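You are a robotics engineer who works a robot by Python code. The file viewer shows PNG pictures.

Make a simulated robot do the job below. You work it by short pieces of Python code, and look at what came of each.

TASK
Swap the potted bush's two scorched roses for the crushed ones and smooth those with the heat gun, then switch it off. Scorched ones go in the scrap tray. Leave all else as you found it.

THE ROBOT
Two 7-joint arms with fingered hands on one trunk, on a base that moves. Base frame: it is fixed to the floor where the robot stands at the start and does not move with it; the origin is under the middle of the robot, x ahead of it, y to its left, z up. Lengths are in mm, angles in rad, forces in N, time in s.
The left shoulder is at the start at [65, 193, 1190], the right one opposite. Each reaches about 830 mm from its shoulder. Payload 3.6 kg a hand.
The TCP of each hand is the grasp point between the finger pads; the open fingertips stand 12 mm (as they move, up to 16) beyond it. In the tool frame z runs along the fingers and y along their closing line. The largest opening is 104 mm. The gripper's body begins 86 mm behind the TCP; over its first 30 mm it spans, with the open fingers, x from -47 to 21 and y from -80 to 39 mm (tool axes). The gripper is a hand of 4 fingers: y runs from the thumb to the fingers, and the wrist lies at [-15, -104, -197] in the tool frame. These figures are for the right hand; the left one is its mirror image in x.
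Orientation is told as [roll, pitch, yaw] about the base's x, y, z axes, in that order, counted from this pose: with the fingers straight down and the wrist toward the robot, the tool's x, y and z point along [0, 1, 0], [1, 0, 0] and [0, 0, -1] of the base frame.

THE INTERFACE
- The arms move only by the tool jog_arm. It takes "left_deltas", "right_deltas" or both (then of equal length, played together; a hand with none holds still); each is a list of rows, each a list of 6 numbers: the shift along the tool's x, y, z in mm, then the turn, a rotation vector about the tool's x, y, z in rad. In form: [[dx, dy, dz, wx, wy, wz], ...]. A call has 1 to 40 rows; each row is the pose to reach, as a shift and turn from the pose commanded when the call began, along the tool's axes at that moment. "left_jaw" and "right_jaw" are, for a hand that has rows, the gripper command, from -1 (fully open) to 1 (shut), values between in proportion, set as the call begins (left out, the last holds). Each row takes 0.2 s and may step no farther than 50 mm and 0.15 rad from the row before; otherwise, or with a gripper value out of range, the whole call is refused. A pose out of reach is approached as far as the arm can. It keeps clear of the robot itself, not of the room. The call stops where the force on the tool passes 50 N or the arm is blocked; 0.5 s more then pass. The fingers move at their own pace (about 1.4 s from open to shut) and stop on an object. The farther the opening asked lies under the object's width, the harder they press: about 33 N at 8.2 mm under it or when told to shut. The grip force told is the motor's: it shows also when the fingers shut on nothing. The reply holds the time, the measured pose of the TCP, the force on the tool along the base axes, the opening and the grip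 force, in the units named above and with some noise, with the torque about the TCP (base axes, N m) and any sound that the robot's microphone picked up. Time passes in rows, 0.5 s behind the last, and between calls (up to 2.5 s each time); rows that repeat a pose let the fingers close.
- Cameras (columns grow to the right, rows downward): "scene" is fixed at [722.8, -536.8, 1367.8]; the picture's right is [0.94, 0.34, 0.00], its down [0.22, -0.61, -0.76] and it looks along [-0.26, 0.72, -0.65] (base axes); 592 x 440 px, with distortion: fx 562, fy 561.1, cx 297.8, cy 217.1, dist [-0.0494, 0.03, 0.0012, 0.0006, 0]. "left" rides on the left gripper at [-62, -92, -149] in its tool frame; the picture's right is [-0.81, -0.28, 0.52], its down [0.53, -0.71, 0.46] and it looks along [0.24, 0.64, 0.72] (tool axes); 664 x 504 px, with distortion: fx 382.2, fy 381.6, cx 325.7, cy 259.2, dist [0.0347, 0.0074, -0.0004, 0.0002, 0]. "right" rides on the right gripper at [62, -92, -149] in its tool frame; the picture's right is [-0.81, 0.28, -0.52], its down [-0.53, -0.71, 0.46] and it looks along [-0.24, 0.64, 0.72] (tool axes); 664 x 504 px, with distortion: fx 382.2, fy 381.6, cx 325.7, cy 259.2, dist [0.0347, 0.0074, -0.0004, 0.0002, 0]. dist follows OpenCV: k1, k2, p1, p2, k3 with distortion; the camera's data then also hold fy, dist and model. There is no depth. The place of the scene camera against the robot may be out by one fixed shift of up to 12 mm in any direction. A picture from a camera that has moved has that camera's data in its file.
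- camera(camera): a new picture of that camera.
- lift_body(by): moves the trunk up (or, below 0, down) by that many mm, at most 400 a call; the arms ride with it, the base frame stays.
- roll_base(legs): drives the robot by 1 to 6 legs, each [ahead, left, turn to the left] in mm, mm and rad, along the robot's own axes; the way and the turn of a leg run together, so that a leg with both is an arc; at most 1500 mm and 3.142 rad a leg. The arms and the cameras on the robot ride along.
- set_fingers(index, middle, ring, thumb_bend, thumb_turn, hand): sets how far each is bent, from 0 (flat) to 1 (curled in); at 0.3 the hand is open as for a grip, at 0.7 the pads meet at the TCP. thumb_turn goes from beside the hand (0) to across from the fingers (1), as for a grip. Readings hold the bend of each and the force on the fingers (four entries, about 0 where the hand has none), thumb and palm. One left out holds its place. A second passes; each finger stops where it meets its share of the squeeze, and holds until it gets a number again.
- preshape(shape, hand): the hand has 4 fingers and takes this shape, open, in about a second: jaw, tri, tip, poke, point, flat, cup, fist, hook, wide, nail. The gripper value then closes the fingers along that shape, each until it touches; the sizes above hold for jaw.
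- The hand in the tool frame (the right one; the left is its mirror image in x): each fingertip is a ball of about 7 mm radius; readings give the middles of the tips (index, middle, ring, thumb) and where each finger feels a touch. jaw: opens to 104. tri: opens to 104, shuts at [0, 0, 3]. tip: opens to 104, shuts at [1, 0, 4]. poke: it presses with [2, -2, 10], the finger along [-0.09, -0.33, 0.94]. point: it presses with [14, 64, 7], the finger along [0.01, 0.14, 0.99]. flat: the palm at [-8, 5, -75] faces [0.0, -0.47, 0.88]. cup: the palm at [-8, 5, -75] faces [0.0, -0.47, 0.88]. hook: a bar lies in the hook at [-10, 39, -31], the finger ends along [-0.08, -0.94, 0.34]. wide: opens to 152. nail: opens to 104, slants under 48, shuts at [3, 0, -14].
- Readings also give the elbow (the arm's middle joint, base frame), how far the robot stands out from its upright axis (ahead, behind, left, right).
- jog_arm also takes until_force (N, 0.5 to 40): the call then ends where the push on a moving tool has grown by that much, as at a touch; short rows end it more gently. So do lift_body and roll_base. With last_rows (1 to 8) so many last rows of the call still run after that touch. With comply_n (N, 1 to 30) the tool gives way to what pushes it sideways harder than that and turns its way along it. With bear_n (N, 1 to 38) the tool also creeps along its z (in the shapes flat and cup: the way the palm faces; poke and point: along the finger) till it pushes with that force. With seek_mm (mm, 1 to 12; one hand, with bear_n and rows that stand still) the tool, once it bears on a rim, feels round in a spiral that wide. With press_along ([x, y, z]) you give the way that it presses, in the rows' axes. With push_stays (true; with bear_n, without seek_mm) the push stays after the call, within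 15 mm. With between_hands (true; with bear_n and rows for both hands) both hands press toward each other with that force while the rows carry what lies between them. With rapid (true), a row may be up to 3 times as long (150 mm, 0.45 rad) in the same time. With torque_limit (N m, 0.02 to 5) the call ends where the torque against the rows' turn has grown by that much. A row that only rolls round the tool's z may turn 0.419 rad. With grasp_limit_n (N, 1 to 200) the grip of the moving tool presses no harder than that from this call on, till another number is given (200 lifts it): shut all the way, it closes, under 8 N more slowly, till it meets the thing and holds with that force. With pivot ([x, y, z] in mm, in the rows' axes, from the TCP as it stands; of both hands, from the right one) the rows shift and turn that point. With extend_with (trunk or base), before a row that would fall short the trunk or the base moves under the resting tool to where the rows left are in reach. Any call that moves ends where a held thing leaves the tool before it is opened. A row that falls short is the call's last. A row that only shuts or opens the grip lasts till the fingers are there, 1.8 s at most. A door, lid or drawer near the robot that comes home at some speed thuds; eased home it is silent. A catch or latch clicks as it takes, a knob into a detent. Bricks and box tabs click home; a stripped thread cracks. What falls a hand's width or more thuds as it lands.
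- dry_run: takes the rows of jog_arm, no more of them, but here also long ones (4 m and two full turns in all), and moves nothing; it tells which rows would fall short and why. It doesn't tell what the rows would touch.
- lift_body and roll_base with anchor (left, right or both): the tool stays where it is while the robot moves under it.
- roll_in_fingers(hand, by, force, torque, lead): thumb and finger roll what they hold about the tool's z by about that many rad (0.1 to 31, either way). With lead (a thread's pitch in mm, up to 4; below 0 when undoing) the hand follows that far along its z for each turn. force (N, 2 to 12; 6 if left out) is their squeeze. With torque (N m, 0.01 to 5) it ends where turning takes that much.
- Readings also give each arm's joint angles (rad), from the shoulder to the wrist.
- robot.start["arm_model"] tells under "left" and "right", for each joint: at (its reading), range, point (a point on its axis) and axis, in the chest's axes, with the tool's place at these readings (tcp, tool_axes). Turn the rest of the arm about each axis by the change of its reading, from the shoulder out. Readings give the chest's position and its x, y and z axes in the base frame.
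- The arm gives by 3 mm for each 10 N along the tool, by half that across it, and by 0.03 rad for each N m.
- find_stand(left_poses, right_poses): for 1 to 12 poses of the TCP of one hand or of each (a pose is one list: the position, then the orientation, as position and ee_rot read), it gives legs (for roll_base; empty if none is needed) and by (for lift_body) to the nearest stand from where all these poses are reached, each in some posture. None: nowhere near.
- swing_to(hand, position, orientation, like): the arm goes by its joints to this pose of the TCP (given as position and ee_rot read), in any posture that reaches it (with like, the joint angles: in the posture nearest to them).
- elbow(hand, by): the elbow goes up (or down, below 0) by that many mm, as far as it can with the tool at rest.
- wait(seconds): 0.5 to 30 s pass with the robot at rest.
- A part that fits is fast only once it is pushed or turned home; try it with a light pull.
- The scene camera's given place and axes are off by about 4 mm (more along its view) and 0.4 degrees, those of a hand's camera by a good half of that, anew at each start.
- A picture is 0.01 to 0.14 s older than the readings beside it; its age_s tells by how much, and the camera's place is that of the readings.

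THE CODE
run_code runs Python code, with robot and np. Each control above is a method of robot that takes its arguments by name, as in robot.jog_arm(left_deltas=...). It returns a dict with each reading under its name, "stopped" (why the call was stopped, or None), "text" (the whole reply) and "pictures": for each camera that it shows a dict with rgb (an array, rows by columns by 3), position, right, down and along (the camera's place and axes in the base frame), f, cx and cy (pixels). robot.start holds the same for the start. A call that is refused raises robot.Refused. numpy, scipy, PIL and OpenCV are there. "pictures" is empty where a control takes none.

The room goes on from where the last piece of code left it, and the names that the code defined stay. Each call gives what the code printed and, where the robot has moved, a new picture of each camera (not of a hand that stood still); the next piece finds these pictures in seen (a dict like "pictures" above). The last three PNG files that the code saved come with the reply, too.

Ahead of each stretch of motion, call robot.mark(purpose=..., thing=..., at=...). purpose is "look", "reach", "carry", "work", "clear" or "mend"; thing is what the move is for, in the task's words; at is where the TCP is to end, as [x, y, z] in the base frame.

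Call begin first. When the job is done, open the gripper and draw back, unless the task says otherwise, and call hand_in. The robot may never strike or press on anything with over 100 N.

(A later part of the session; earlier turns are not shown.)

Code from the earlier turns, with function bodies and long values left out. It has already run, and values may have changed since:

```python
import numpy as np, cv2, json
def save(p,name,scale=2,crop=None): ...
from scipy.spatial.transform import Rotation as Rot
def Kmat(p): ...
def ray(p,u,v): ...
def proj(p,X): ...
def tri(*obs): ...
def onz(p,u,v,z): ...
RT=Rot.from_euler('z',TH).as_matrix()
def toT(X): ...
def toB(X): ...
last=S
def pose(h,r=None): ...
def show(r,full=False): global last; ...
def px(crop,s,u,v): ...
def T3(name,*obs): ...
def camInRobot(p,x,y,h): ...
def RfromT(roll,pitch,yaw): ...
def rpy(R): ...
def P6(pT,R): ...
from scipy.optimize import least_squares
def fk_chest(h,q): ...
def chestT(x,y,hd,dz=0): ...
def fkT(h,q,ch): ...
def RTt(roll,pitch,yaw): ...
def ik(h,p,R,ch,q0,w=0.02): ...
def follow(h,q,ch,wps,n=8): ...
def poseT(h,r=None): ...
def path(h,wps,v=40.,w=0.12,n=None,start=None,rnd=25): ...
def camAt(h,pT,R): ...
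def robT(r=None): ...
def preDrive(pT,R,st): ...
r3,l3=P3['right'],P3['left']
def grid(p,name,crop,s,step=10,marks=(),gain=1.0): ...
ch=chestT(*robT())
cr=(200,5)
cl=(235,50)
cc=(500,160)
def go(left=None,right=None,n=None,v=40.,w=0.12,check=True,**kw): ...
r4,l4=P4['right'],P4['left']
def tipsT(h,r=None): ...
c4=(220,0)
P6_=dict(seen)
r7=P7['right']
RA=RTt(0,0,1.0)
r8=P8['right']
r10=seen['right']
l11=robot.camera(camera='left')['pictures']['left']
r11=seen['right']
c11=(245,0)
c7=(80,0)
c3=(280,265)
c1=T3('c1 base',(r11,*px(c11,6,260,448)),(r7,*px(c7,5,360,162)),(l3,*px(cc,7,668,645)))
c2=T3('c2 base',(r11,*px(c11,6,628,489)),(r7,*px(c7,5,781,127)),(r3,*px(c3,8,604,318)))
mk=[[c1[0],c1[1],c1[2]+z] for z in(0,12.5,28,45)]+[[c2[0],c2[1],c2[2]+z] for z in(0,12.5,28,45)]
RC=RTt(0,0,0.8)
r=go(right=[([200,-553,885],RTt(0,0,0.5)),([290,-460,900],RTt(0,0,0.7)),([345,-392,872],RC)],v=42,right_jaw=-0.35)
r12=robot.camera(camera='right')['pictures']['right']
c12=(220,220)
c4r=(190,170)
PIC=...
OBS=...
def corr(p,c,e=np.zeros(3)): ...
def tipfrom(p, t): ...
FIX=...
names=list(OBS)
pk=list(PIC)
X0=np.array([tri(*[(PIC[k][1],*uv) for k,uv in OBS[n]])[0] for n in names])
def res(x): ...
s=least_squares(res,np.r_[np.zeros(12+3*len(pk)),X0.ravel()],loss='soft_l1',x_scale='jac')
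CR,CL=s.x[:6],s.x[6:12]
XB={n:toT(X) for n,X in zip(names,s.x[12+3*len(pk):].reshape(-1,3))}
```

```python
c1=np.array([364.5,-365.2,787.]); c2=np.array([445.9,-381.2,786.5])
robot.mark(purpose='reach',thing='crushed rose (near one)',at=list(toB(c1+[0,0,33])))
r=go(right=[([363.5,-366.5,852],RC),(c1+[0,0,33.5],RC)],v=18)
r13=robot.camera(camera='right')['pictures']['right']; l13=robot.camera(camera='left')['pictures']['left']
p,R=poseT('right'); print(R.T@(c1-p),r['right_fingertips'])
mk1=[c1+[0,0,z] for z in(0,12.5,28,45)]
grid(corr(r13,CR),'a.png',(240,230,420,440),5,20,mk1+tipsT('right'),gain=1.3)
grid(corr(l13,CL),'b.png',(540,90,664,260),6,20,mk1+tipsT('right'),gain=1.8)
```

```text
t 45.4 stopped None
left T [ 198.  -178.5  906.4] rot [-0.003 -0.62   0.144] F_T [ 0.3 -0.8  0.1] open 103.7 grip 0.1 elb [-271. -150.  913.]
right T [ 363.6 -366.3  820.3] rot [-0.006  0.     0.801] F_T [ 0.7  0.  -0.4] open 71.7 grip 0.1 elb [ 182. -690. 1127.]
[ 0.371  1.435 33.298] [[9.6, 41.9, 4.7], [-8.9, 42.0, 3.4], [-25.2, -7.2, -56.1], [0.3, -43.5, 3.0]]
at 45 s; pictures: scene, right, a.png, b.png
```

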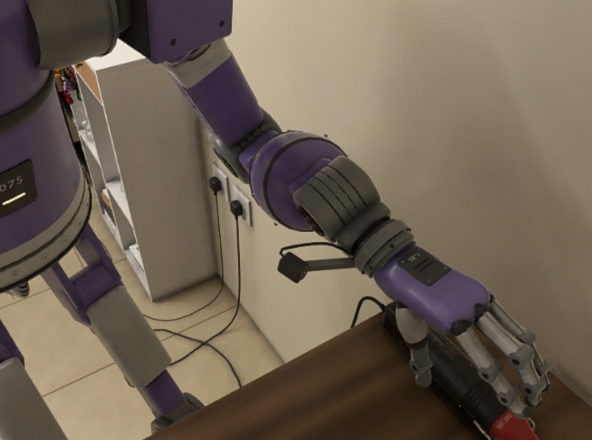

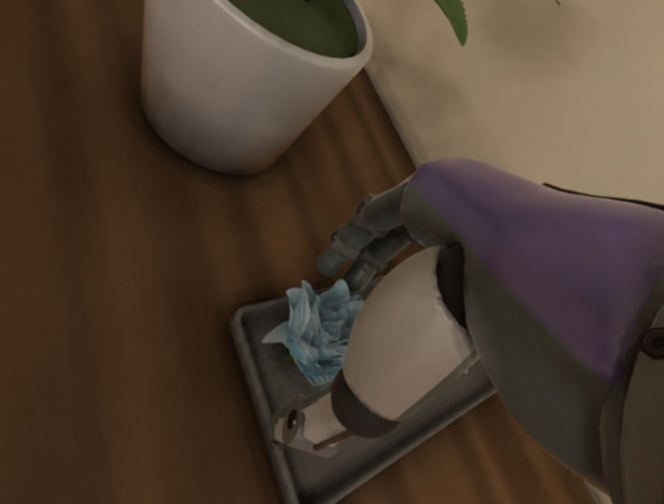

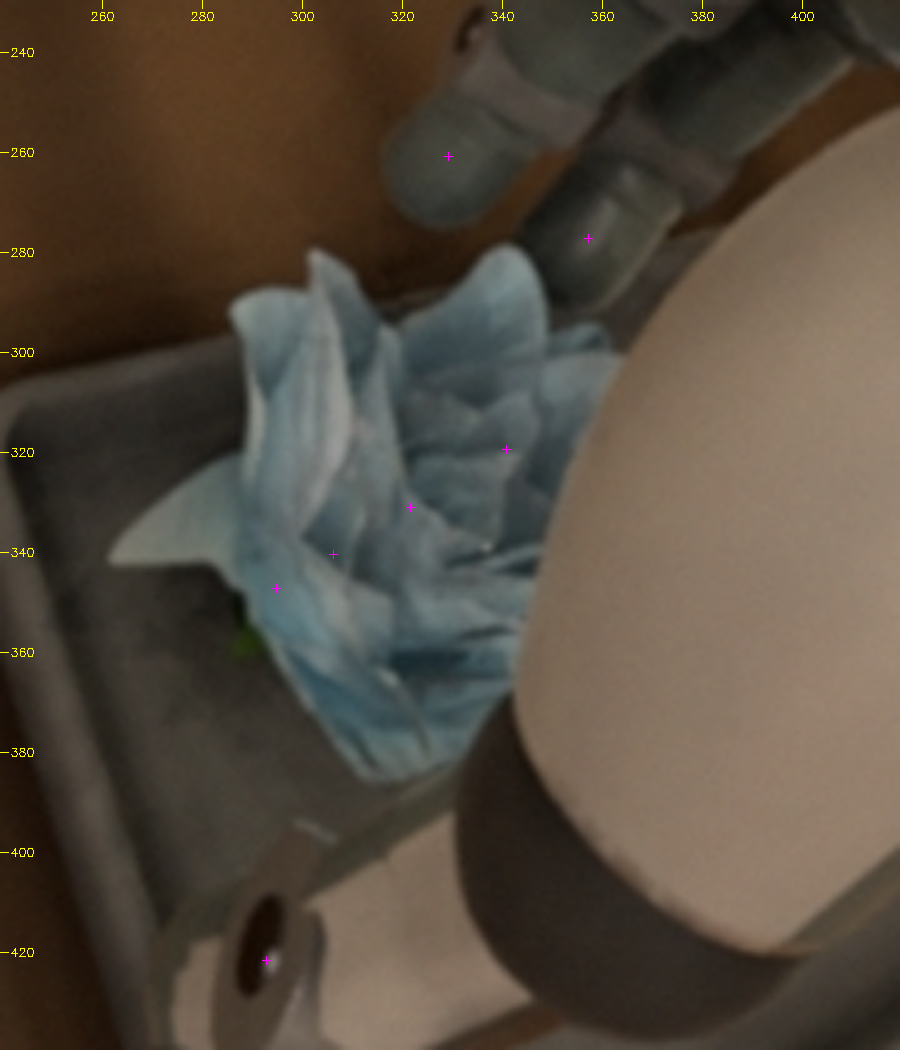

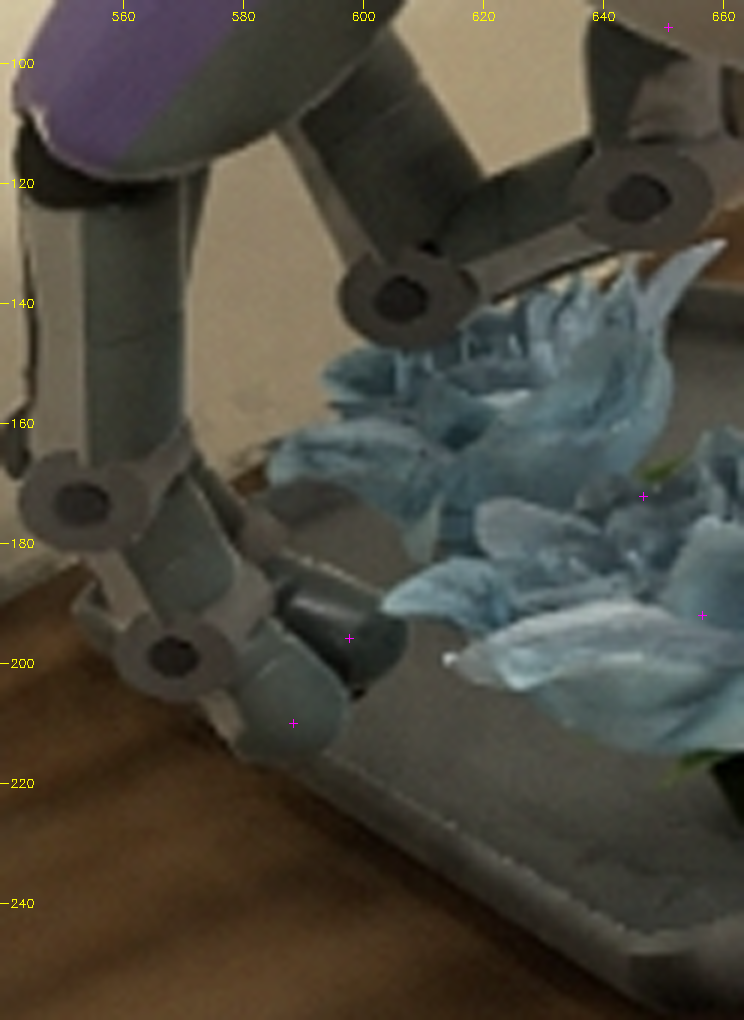

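```python
print(proj(corr(r13,CR),toB(XB['c1sp'])),px((240,230),5,108,558))
r=robot.jog_arm(right_deltas=[[0,0.7,0,0,0,0]]*2,right_jaw=1,grasp_limit_n=6); show(r); print(r['right_fingertips'],r['right_finger forces'])
r14=robot.camera(camera='right')['pictures']['right']; l14=robot.camera(camera='left')['pictures']['left']
grid(corr(r14,CR),'a.png',(240,230,420,440),5,20,mk1+tipsT('right'),gain=1.3)
grid(corr(l14,CL),'b.png',(540,90,664,260),6,20,mk1+tipsT('right'),gain=1.8)
```

```text
[261.917 337.133] (261.2, 341.2)
t 47.5 stopped None
left T [ 197.9 -178.7  906.4] rot [-0.001 -0.62   0.146] F_T [ 0.4 -0.6  0.3] open 103.7 grip 0.0 elb [-271. -150.  913.]
right T [ 363.5 -366.8  820.4] rot [-0.006  0.     0.799] F_T [ 0.1 -0.4  0.6] open 36.1 grip 4.0 elb [ 182. -694. 1127.]
[[8.1, 20.3, 3.4], [-8.7, 21.2, 4.2], [-26.0, -7.4, -58.1], [-0.6, -29.9, 2.7]] [0.5, 1.6, 0.0, 0.0, 2.1, 0.1]
at 48 s; pictures: scene, right, a.png, b.png
```

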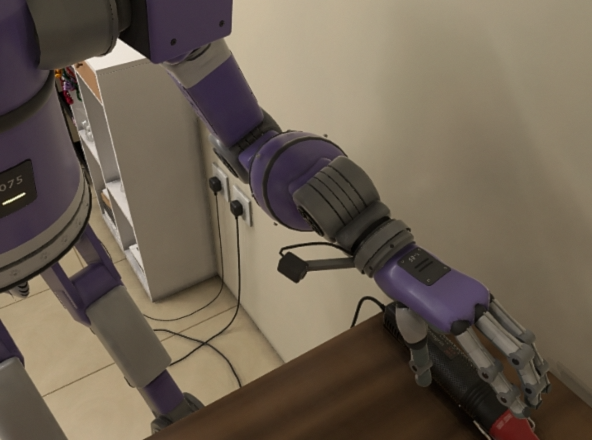

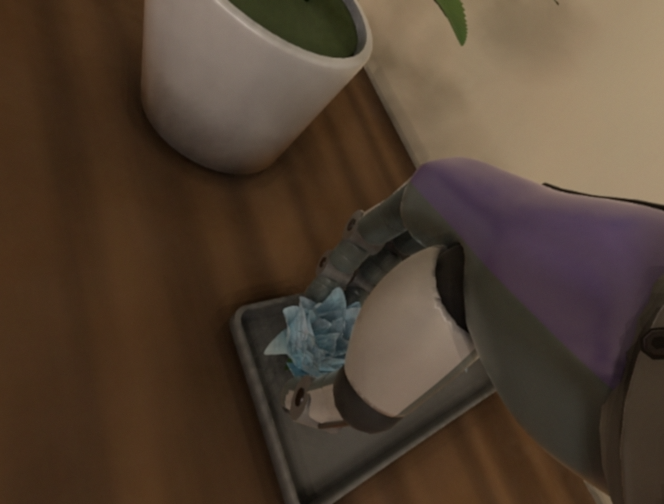

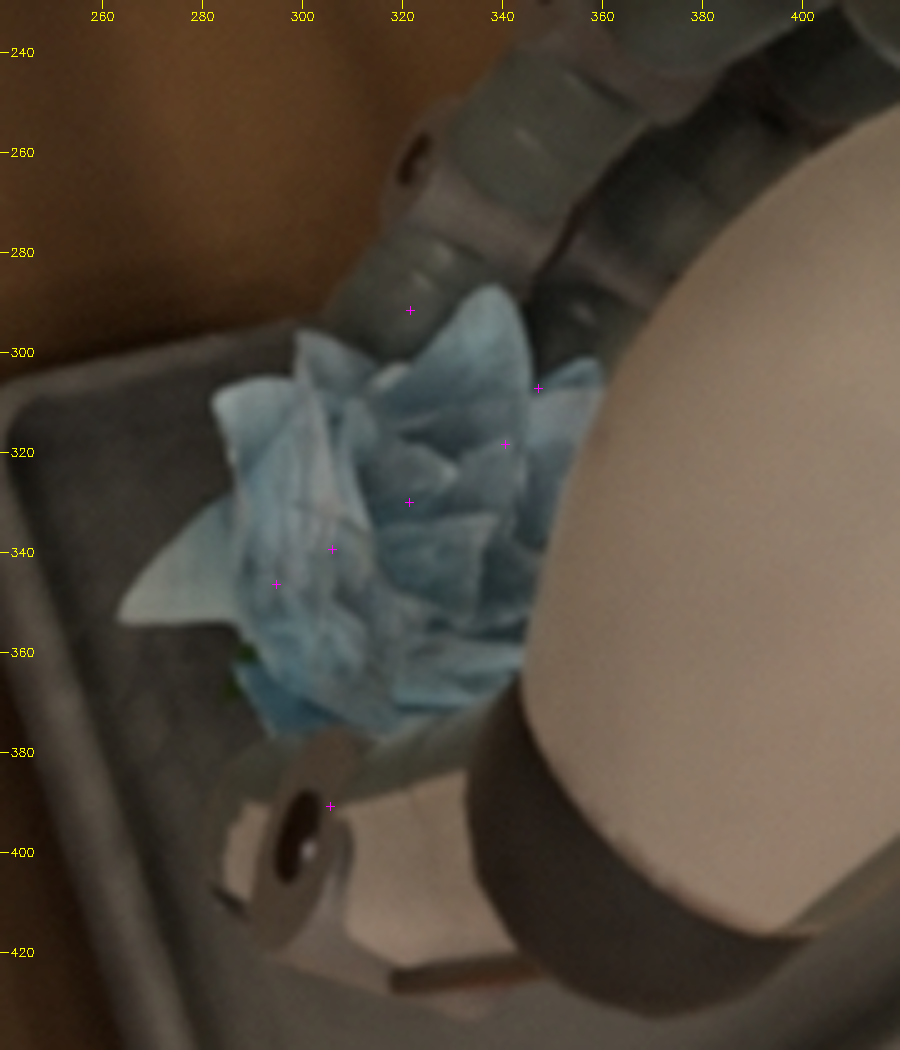

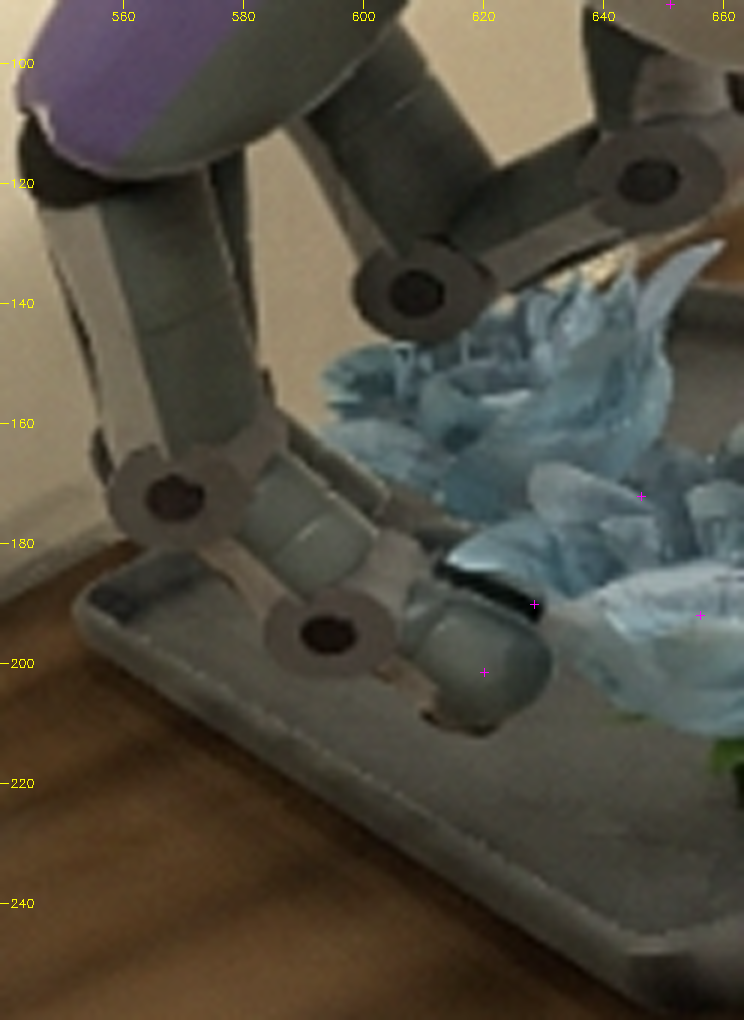

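```python
for q in([320,-365,850],[310,-350,870],[300,-340,890],[290,-330,900]): print(q,proj(l14,toB(q)),proj(l14,toB(np.array(q)+[0,0,30])))
robot.mark(purpose='carry',thing='crushed rose to the left bare stem',at=list(toB([323.5,-149,1018])))
r=go(right=[([362,-368,850],RC),([295,-350,915],RC)],v=35,right_jaw=1,grasp_limit_n=11); print(r['right_fingertips'],r['right_finger forces'])
r15=robot.camera(camera='right')['pictures']['right']; l15=robot.camera(camera='left')['pictures']['left']; g15=last
p,R=poseT('right'); ax=[p+R@[0,-2,z] for z in(0,10,21,33)]
u,v=proj(l15,toB(ax[1])).astype(int)
grid(corr(l15,CL),'b.png',(max(u-75,0),max(v-70,0),min(u+75,664),v+70),7,20,ax+tipsT('right'),gain=1.8)
grid(corr(r15,CR),'a.png',(240,230,420,440),5,20,ax+tipsT('right'),gain=1.3)
```

```text
[320, -365, 850] [672.657 160.221] [652.062 116.612]
[310, -350, 870] [638.294 149.446] [616.345 104.147]
[300, -340, 890] [612.288 132.308] [588.849  84.427]
[290, -330, 900] [592.365 129.777] [567.588  80.143]
t 49.2 stopped None
left T [ 198.1 -178.6  906.5] rot [-0.001 -0.62   0.146] F_T [0.1 0.2 0.7] open 103.7 grip 0.0 elb [-271. -149.  909.]
right T [ 295.4 -351.3  914.6] rot [0.  0.  0.8] F_T [0.4 0.6 0.4] open 28.8 grip 7.4 elb [ 184. -714. 1176.]
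[[8.1, 15.1, 3.2], [-9.6, 19.6, 3.5], [-24.8, -4.5, -64.6], [0.9, -26.9, 2.7]] [0.9, 6.8, 0.0, 0.1, 6.8, 0.1]
at 49 s; pictures: scene, right, b.png, a.png
```

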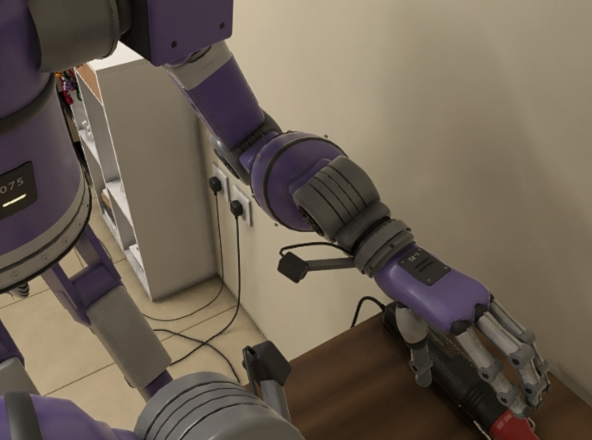

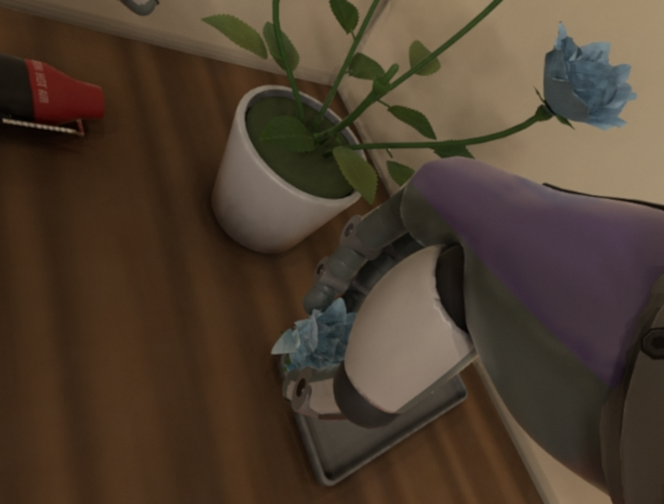

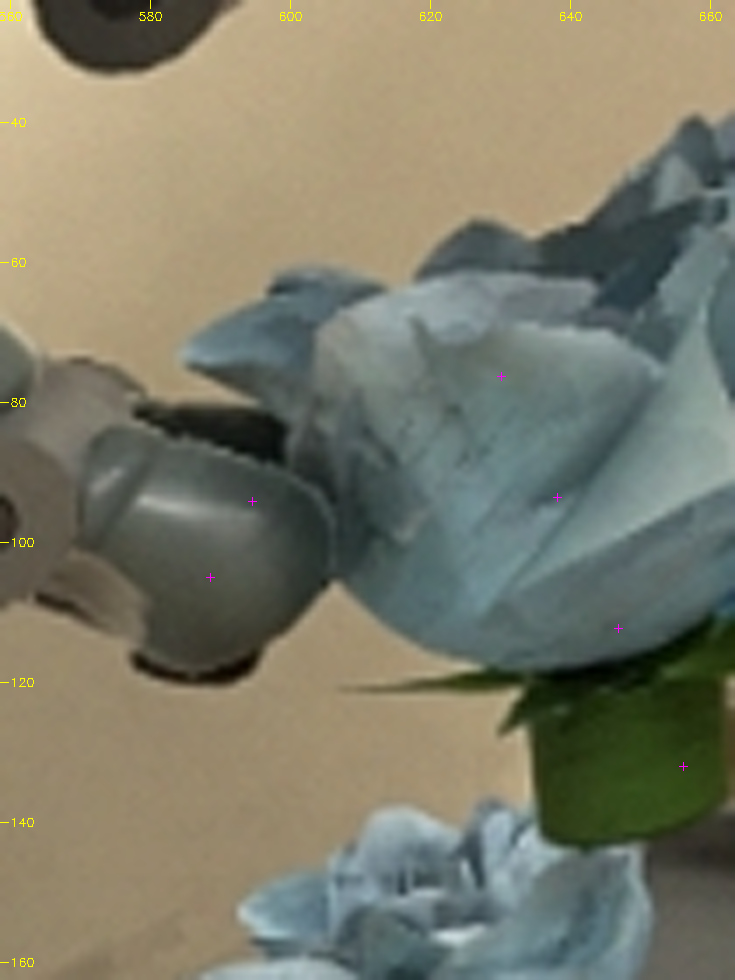

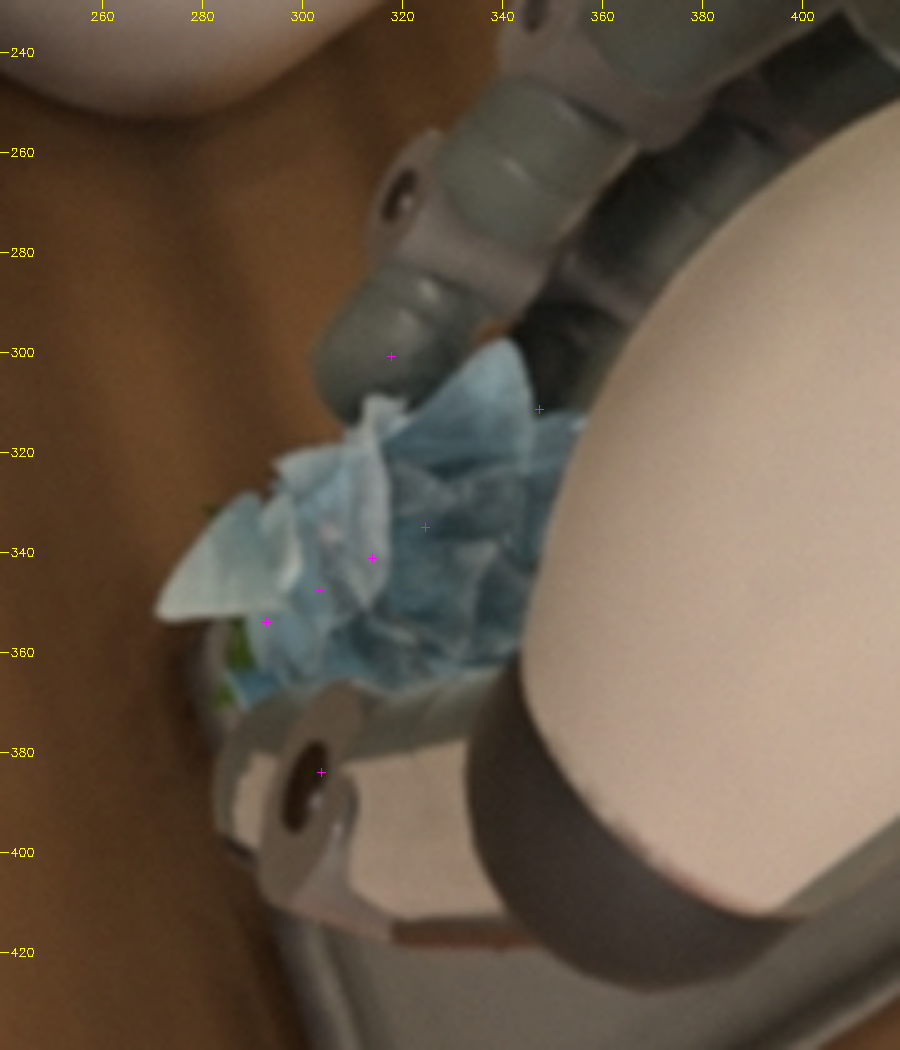

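```python
robot.mark(purpose='carry',thing='crushed rose to the left bare stem',at=list(toB([318,-155,1026])))
r=go(right=[([268,-310,1000],RTt(0,0,0.85)),([280,-210,1035],RTt(0,0,0.95)),([318,-155,1028],RA)],v=38); print(r['right_fingertips'],r['right_finger forces'])
r16=robot.camera(camera='right')['pictures']['right']; l16=robot.camera(camera='left')['pictures']['left']; g16=last
p,R=poseT('right'); ax=[p+R@[0,-2,z] for z in(0,10,21,33)]
grid(corr(l16,CL),'b.png',(190,70,330,220),7,20,ax+tipsT('right'),gain=1.8)
grid(corr(r16,CR),'a.png',(240,230,420,440),5,20,ax+tipsT('right'),gain=1.3)
```

```text
t 51.6 stopped None
left T [ 198.1 -178.7  906.5] rot [-0.001 -0.62   0.146] F_T [-0.6  0.3  0.6] open 103.7 grip 0.0 elb [-271. -149.  909.]
right T [ 318.1 -154.7 1028.7] rot [ 0.007 -0.002  0.999] F_T [-0.2  0.7 -0.3] open 27.8 grip 7.8 elb [ 162. -518. 1213.]
[[9.2, 15.4, 3.7], [-9.6, 19.6, 3.5], [-24.8, -4.5, -64.6], [-0.3, -27.2, 3.0]] [0.6, 7.5, 0.0, 0.0, 7.4, 0.0]
at 52 s; pictures: scene, right, b.png, a.png
```

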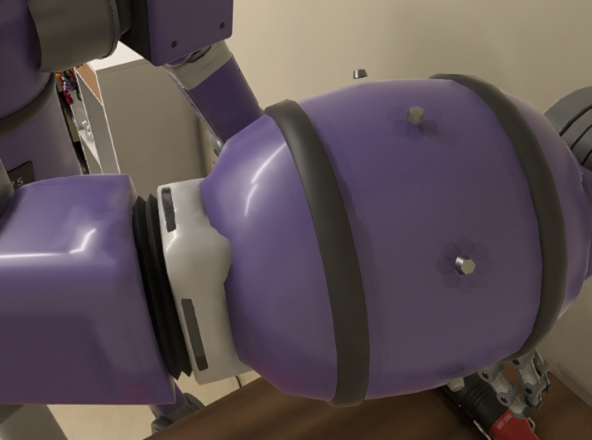

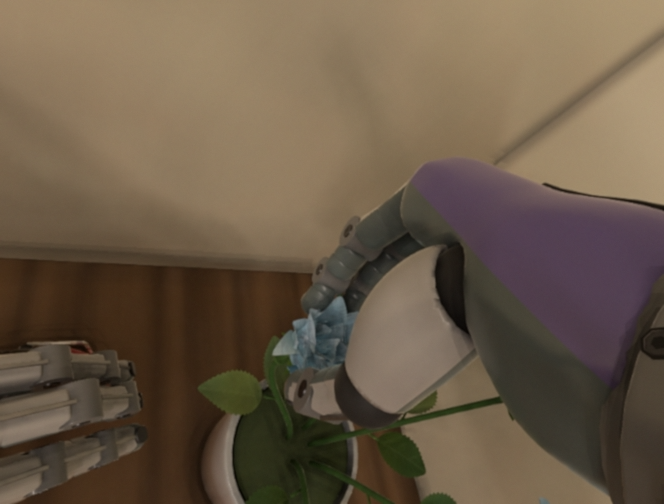

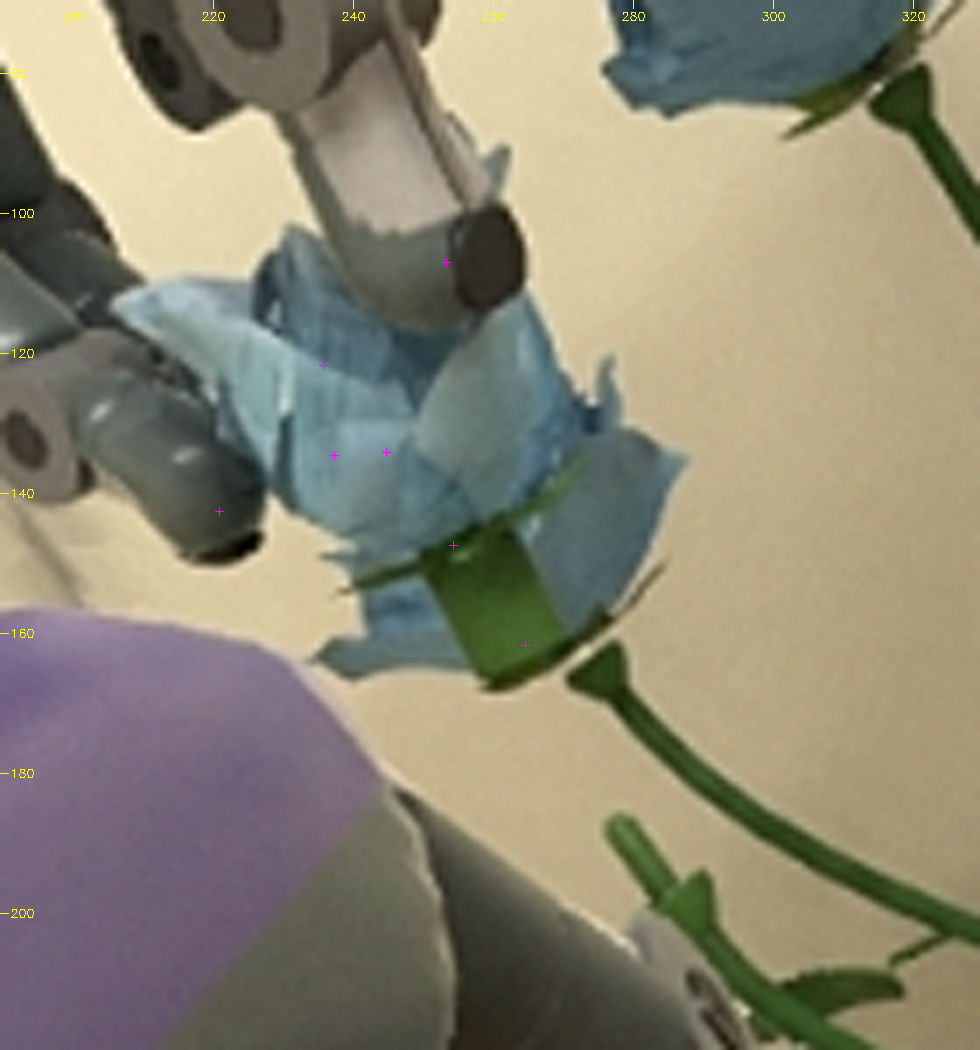

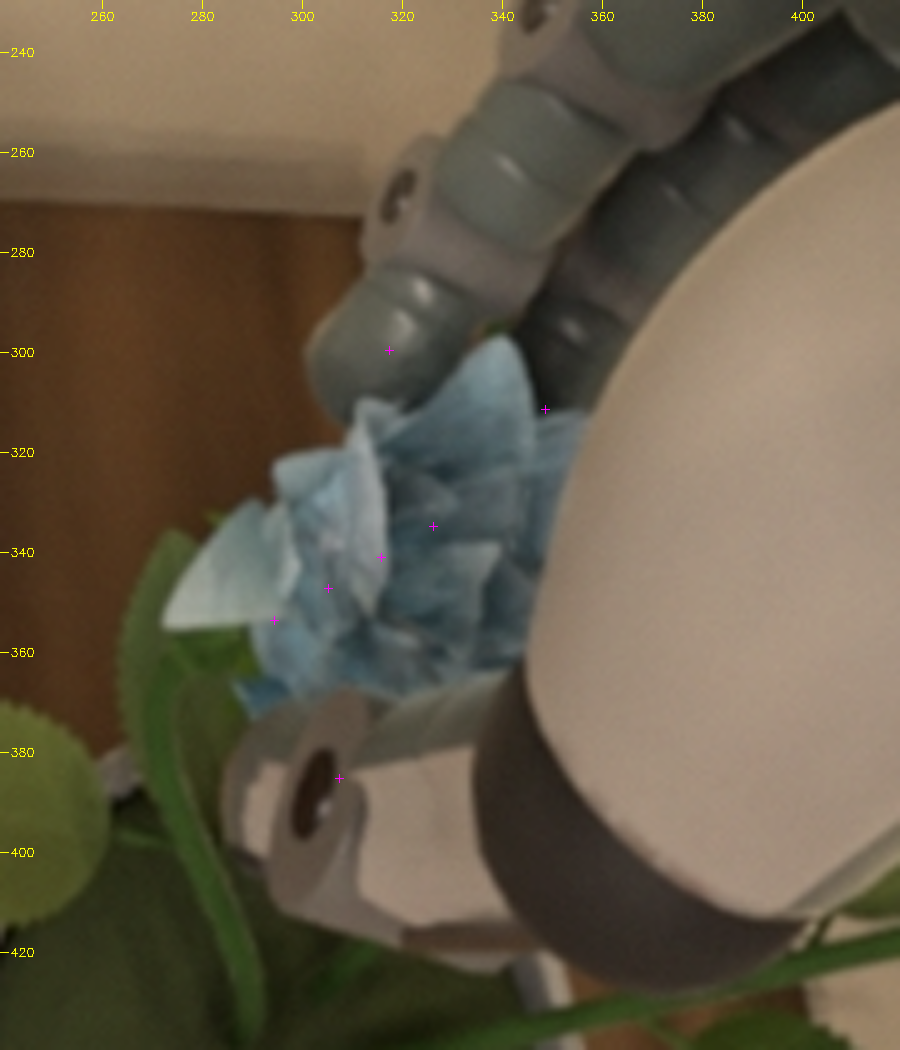

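```python
def avg(cam,n=4):
    ps=[robot.camera(camera=cam)['pictures'][cam] for _ in range(n)]
    q=dict(ps[-1]); q['rgb']=np.mean([p['rgb'].astype(float) for p in ps],0)
    for k in('position','right','down','along'): q[k]=np.mean([p[k] for p in ps],0)
    return q
l16a=avg('left',5)
grid(l16a,'a.png',(232,128,288,184),16,10,gain=2.2)
grid(l15,'b.png',(600,100,664,156),16,10,gain=2.2)
```

```text
at 52 s; pictures: a.png, b.png
```

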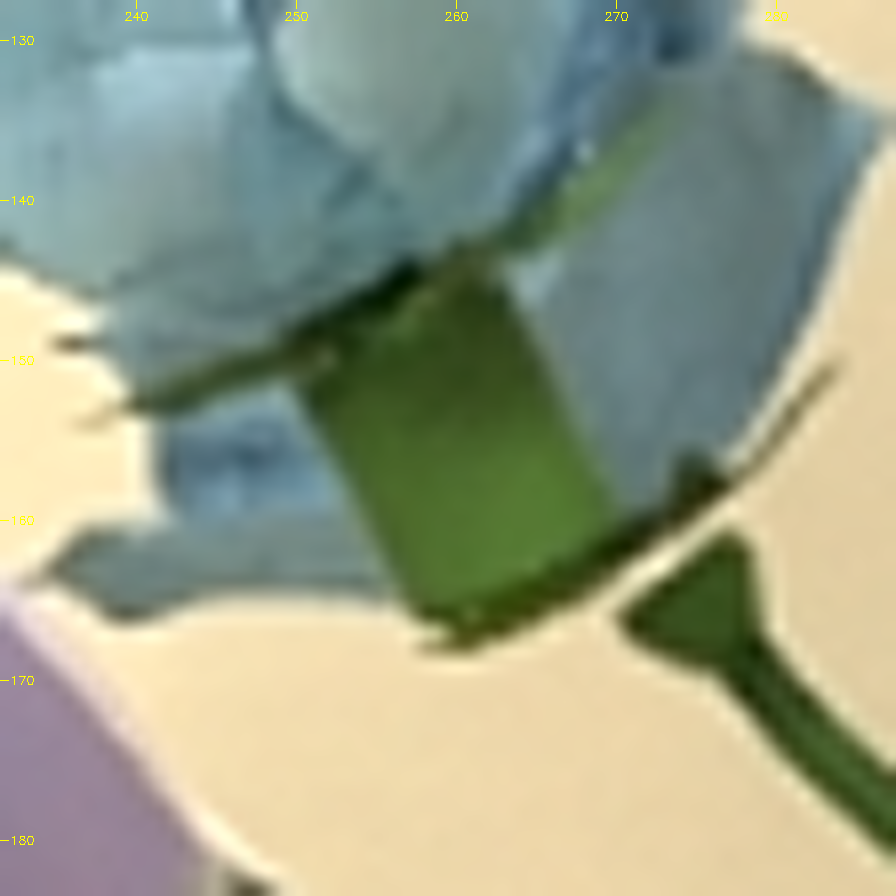

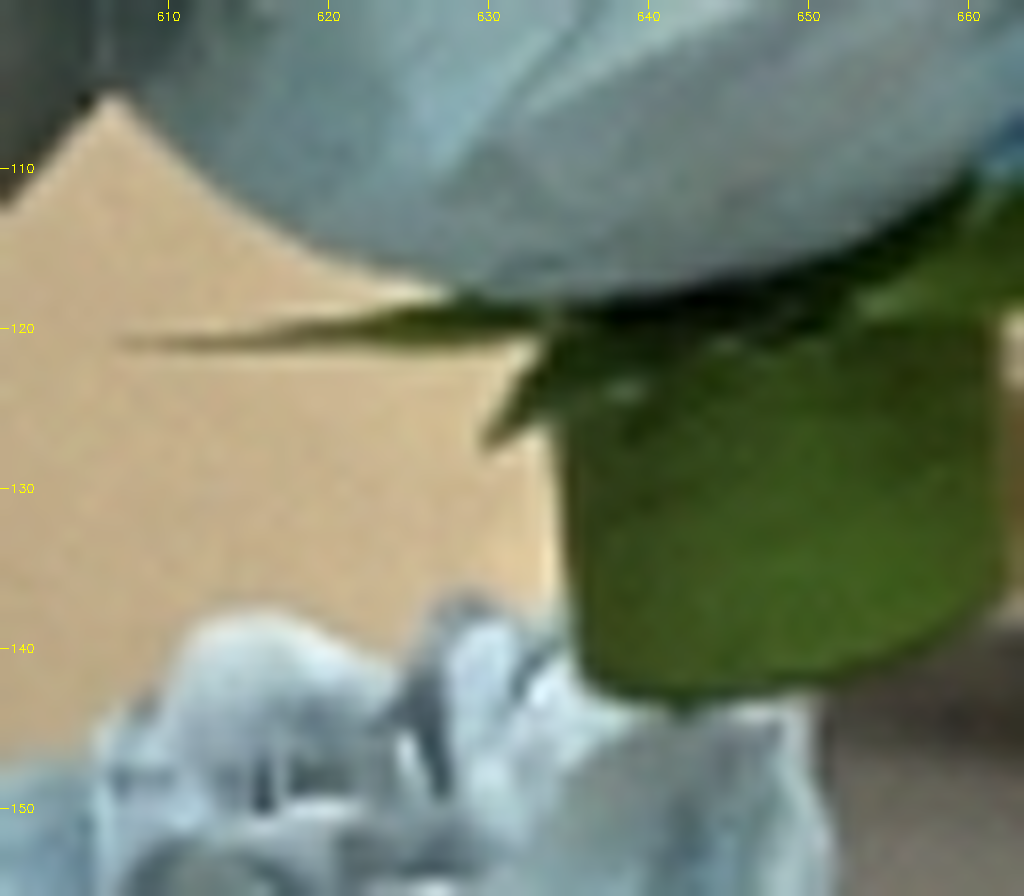

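```python
def cylpts(c,a,rad=6.0,n=180):
    a=a/np.linalg.norm(a); e1=np.cross(a,[1,0,0.]); e1/=np.linalg.norm(e1); e2=np.cross(a,e1)
    t=np.linspace(0,2*np.pi,n); return c+rad*(np.outer(np.cos(t),e1)+np.outer(np.sin(t),e2))
def segdist(P,q):
    A=P[:-1];Bb=P[1:];d=Bb-A;t=np.clip(((q-A)*d).sum(1)/(d*d).sum(1),0,1); return np.linalg.norm(A+t[:,None]*d-q,axis=1).min()
def fit_socket(views,x0,sig=1.0):
    # views: (picture, right-hand poseT, side edge px, arc px); per-view shift allowed (calibration)
    def f(x):
        c=x[:3]; a=np.array([x[3],x[4],1.]); a/=np.linalg.norm(a); rad=x[5]; out=[(rad-6.0)/0.15]
        for i,(pic,(p,R),side,arc) in enumerate(views):
            sh=x[6+3*i:9+3*i]; out+=list(sh/sig)
            cw=toB(p+R@c+sh); aw=RT@R@a
            for uv in side:
                o,d=ray(pic,*uv); n=np.cross(d,aw); n/=np.linalg.norm(n); out.append((abs((cw-o)@n)-rad)/0.25)
            P=proj(pic,cylpts(cw,aw,rad))
            for uv in arc: out.append(segdist(P,np.array(uv))/0.4)
        return np.array(out)
    s=least_squares(f,np.r_[x0,6.0,np.zeros(3*len(views))],x_scale=np.r_[1,1,1,.05,.05,.2,np.ones(3*len(views))])
    cov=np.linalg.pinv(s.jac.T@s.jac)
    print('c',s.x[:3].round(1),'slope',s.x[3:5].round(3),'rad',s.x[5].round(2),'sd',np.sqrt(np.diag(cov))[:5].round(2),'rms',np.sqrt(np.mean(s.fun**2)).round(2),'shifts',s.x[6:].round(1))
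    a=np.array([s.x[3],s.x[4],1.]); return s.x[:3],a/np.linalg.norm(a)
z16=lambda u,v:px((232,128),16,u,v); z15=lambda u,v:px((600,100),16,u,v)
V15=(corr(l15,CL),poseT('right',g15),[z15(556,430),z15(564,540),z15(574,650),z15(998,350),z15(1003,460),z15(1008,560)],[z15(600,690),z15(670,704),z15(760,697),z15(860,677),z15(940,643),z15(990,605)])
V16=(corr(l16a,CL),poseT('right',g16),[z16(300,405),z16(350,495),z16(400,590),z16(515,300),z16(565,405),z16(612,500)],[z16(425,620),z16(520,583),z16(615,525)])
sc_,sa_=fit_socket([V15,V16],[0,0,33,0.1,0.1])
def drawsock(pic,pR,c,a,name,crop,s,gain=2.0,extra=()):
    p,R=pR; mk=[p+R@q for q in cylpts(c,a,6,24)]+[p+R@q for q in cylpts(c-12.5*a,a,6,24)]+list(extra)
    grid(pic,name,crop,s,10,mk,gain=gain)
drawsock(V16[0],V16[1],sc_,sa_,'a.png',(232,128,288,184),16)
drawsock(V15[0],V15[1],sc_,sa_,'b.png',(600,100,664,156),16)
drawsock(corr(r15,CR),V15[1],sc_,sa_,'c.png',(255,320,325,390),12)
```

```text
c [-2.2  3.  35.1] slope [0.006 0.273] rad 5.45 sd [1.71 1.5  0.79 0.04 0.04] rms 0.96 shifts [-0.1 -0.1 -0.9  0.1  0.2  0.9]
at 52 s; pictures: a.png, b.png, c.png
```

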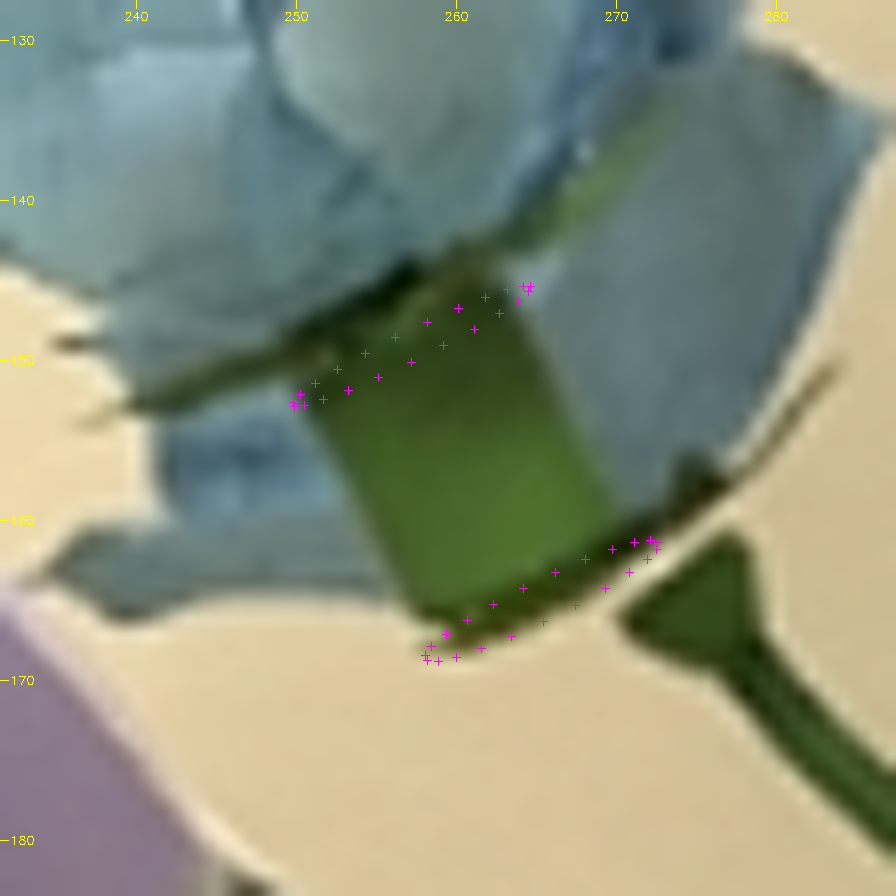

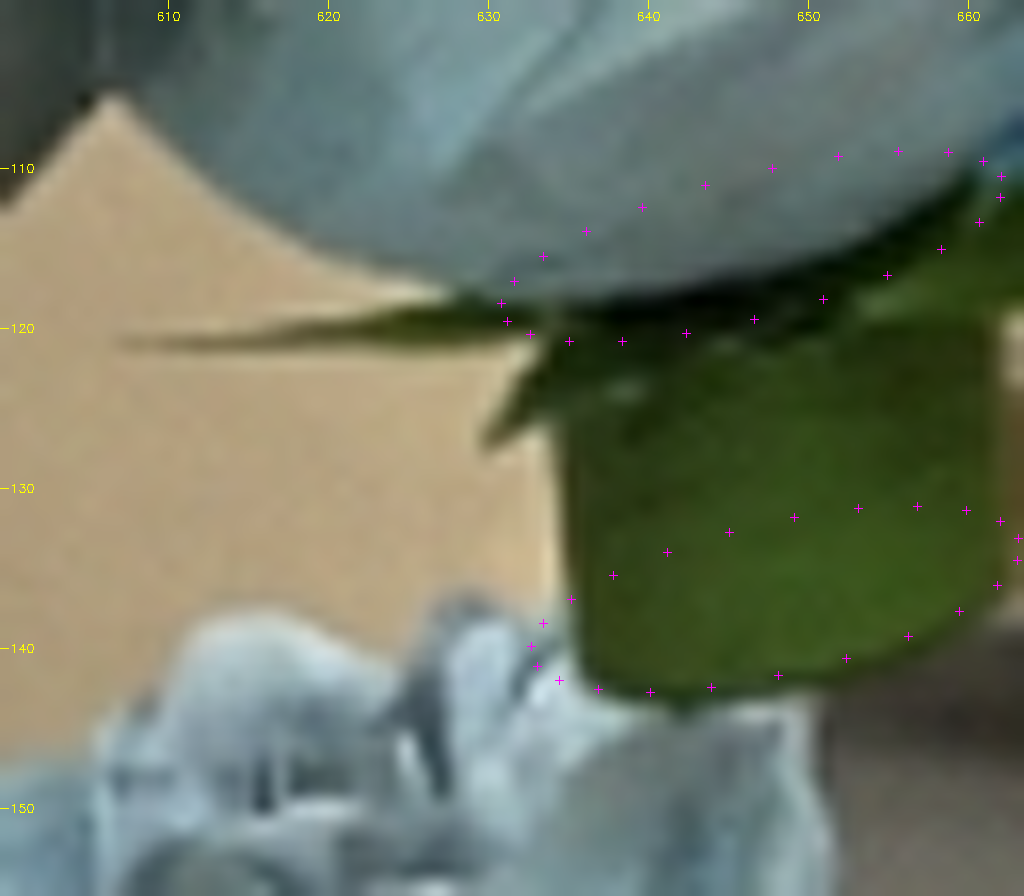

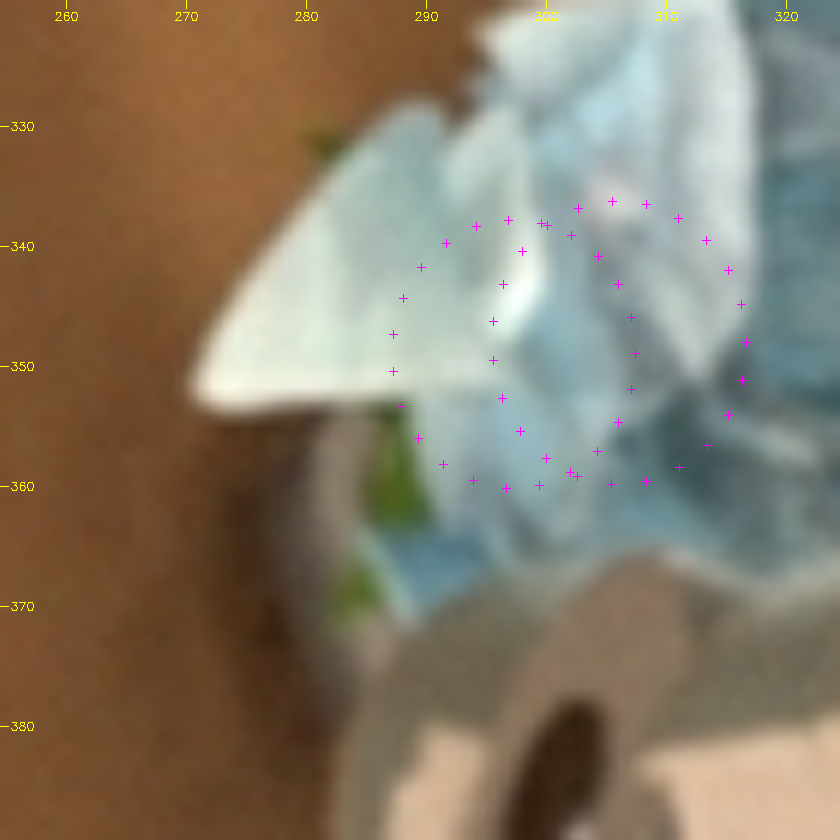

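```python
def fit_socket(views,x0,sig=1.0,sep=(),rad0=5.5,verbose=True):
    best=None
    for ph0 in (np.arange(0,72,18) if sep else [0]):
        def f(x):
            c=x[:3]; a=np.array([x[3],x[4],1.]); a/=np.linalg.norm(a); rad=x[5]; out=[(rad-rad0)/0.2,(x[7]-15)/3,(x[8]-12.5)/2]
            e1=np.cross([0,1,0.],a); e1/=np.linalg.norm(e1); e2=np.cross(a,e1)
            t=x[6]+np.arange(5)*2*np.pi/5
            tips=c-a*x[8]+x[7]*(np.outer(np.cos(t),e1)+np.outer(np.sin(t),e2))
            for i,(pic,(p,R),side,arc) in enumerate(views):
                sh=x[9+3*i:12+3*i]; out+=list(sh/sig)
                cw=toB(p+R@c+sh); aw=RT@R@a
                for uv in side:
                    o,d=ray(pic,*uv); n=np.cross(d,aw); n/=np.linalg.norm(n); out.append((abs((cw-o)@n)-rad)/0.25)
                if arc:
                    P=proj(pic,cylpts(cw,aw,rad))
                    for uv in arc: out.append(segdist(P,np.array(uv))/0.4)
                if sep and sep[i]:
                    P=proj(pic,toB(p+tips@R.T+sh))
                    for uv in sep[i]:
                        k=np.linalg.norm(P-uv,axis=1).argmin(); out+=list((P[k]-uv)/1.5)
            return np.array(out)
        s=least_squares(f,np.r_[x0,rad0,np.radians(ph0),15,12.5,np.zeros(3*len(views))],x_scale=np.r_[1,1,1,.05,.05,.2,.1,1,1,np.ones(3*len(views))])
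        if best is None or s.cost<best.cost: best=s
    s=best; cov=np.linalg.pinv(s.jac.T@s.jac)
    if verbose: print('c',s.x[:3].round(1),'slope',s.x[3:5].round(3),'rad,ph,rs,hs',s.x[5:9].round(2),'sd',np.sqrt(np.diag(cov))[:5].round(2),'rms',np.sqrt(np.mean(s.fun**2)).round(2),'shifts',s.x[9:].round(1))
    a=np.array([s.x[3],s.x[4],1.]); return s.x[:3],a/np.linalg.norm(a)
VR=(corr(r15,CR),poseT('right',g15),[],[])
sc_,sa_=fit_socket([V15,V16],[-2,3,35,0,0.27])
sc_,sa_=fit_socket([V15,V16,VR],[-2,3,35,0,0.27],sep=[[z15(115,343),z15(483,448)],[z16(78,422),z16(682,90)],[px((255,320),12,310,135),px((255,320),12,338,612)]])
def upright(yaw,a):
    R=RTt(0,0,yaw); aw=R@a; ax=np.cross(aw,[0,0,-1.]); s=np.linalg.norm(ax)
    return Rot.from_rotvec(ax/s*np.arcsin(s)).as_matrix()@R
PA=np.array([324.5,-149.0,966.0]); PB=np.array([328.8,-252.4,981.3])
for nm,Pg in(('A',PA),('B',PB)):
    for yaw in(1.0,0.85):
        R=upright(yaw,sa_); pt=Pg+[0,0,18]-R@sc_
        d=robot.dry_run(right_deltas=path('right',[(pt,R),(pt-[0,0,20],R)])); print(nm,yaw,pt,d['text'][:200].split('\n')[0])
        follow('right',np.array(last['right_joint angles']),ch,[(nm,pt,R)])
```

```text
c [-0.8  1.8 34.9] slope [0.015 0.263] rad,ph,rs,hs [ 5.31 63.75 15.   12.5 ] sd [1.73 1.51 0.79 0.04 0.04] rms 0.55 shifts [-0.   0.3 -0.6  0.1 -0.3  0.6]
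c [-0.7  1.6 34.8] slope [0.015 0.253] rad,ph,rs,hs [ 5.3   0.08 16.3  15.15] sd [1.1  1.04 0.77 0.03 0.03] rms 0.52 shifts [ 0.1  0.5 -0.6  0.  -0.3  0.6 -0.  -0.2 -0. ]
A 1.0 [ 327.255 -142.424 1018.144] right hand would fall short: row 2, 3, 4 (row 2: joint 7 at its end (1 is at the shoulder); short by 6.0 mm and 0.07 rad; no clear posture reaches the last pose from here; it does with the base 100.0 
A        err 15.4 0.10 q [ 2.12 -0.33 -1.61  0.49 -1.57  1.14 -3.  ] elb [ 121. -455. 1214.] wr [ 281. -214. 1229.] ymax -455
A 0.85 [ 328.207 -142.909 1018.144] right hand would fall short: row 3, 4, 5 (row 3: joint 7 at its end (1 is at the shoulder); short by 6.0 mm and 0.07 rad; no clear posture reaches the last pose from here; it does with the base 100.0 
A        err 12.5 0.07 q [ 2.11 -0.4  -1.57  0.34 -1.6   1.17 -2.98] elb [ 106. -438. 1212.] wr [ 285. -211. 1230.] ymax -438
B 1.0 [ 331.555 -245.824 1033.444] every row is in reach
B        err 0.0 0.00 q [ 2.14  0.01 -1.56  0.91 -1.57  1.26 -2.97] elb [ 172. -548. 1225.] wr [ 313. -297. 1251.] ymax -523
B 0.85 [ 332.507 -246.309 1033.444] every row is in reach
B        err 0.0 0.00 q [ 2.16  0.02 -1.59  0.94 -1.61  1.26 -2.79] elb [ 172. -549. 1229.] wr [ 307. -294. 1251.] ymax -523
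at 52 s; pictures: scene
```

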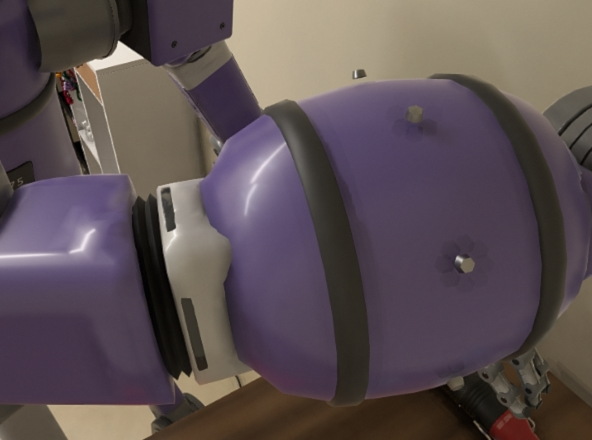

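```python
r6=P6_['right']
def around(pic,X,name,hw=22,s=16,marks=(),gain=1.8):
    u,v=proj(pic,toB(X)).astype(int); H,W=pic['rgb'].shape[:2]
    cr_=(max(u-hw,0),max(v-hw,0),min(u+hw,W),min(v+hw,H)); grid(pic,name,cr_,s,10,marks,gain); print(name,cr_); return cr_
around(corr(r15,CR),PB,'a.png',marks=[PB,PB+[0,0,10.5]])
around(corr(r6,CR),PB,'b.png',marks=[PB,PB+[0,0,10.5]])
around(corr(l16a,CL),PB,'c.png',marks=[PB,PB+[0,0,10.5]])
```

```text
a.png (np.int64(354), np.int64(55), np.int64(398), np.int64(99))
b.png (np.int64(265), np.int64(331), np.int64(309), np.int64(375))
c.png (np.int64(367), np.int64(70), np.int64(411), np.int64(114))
at 52 s; pictures: a.png, b.png, c.png
```

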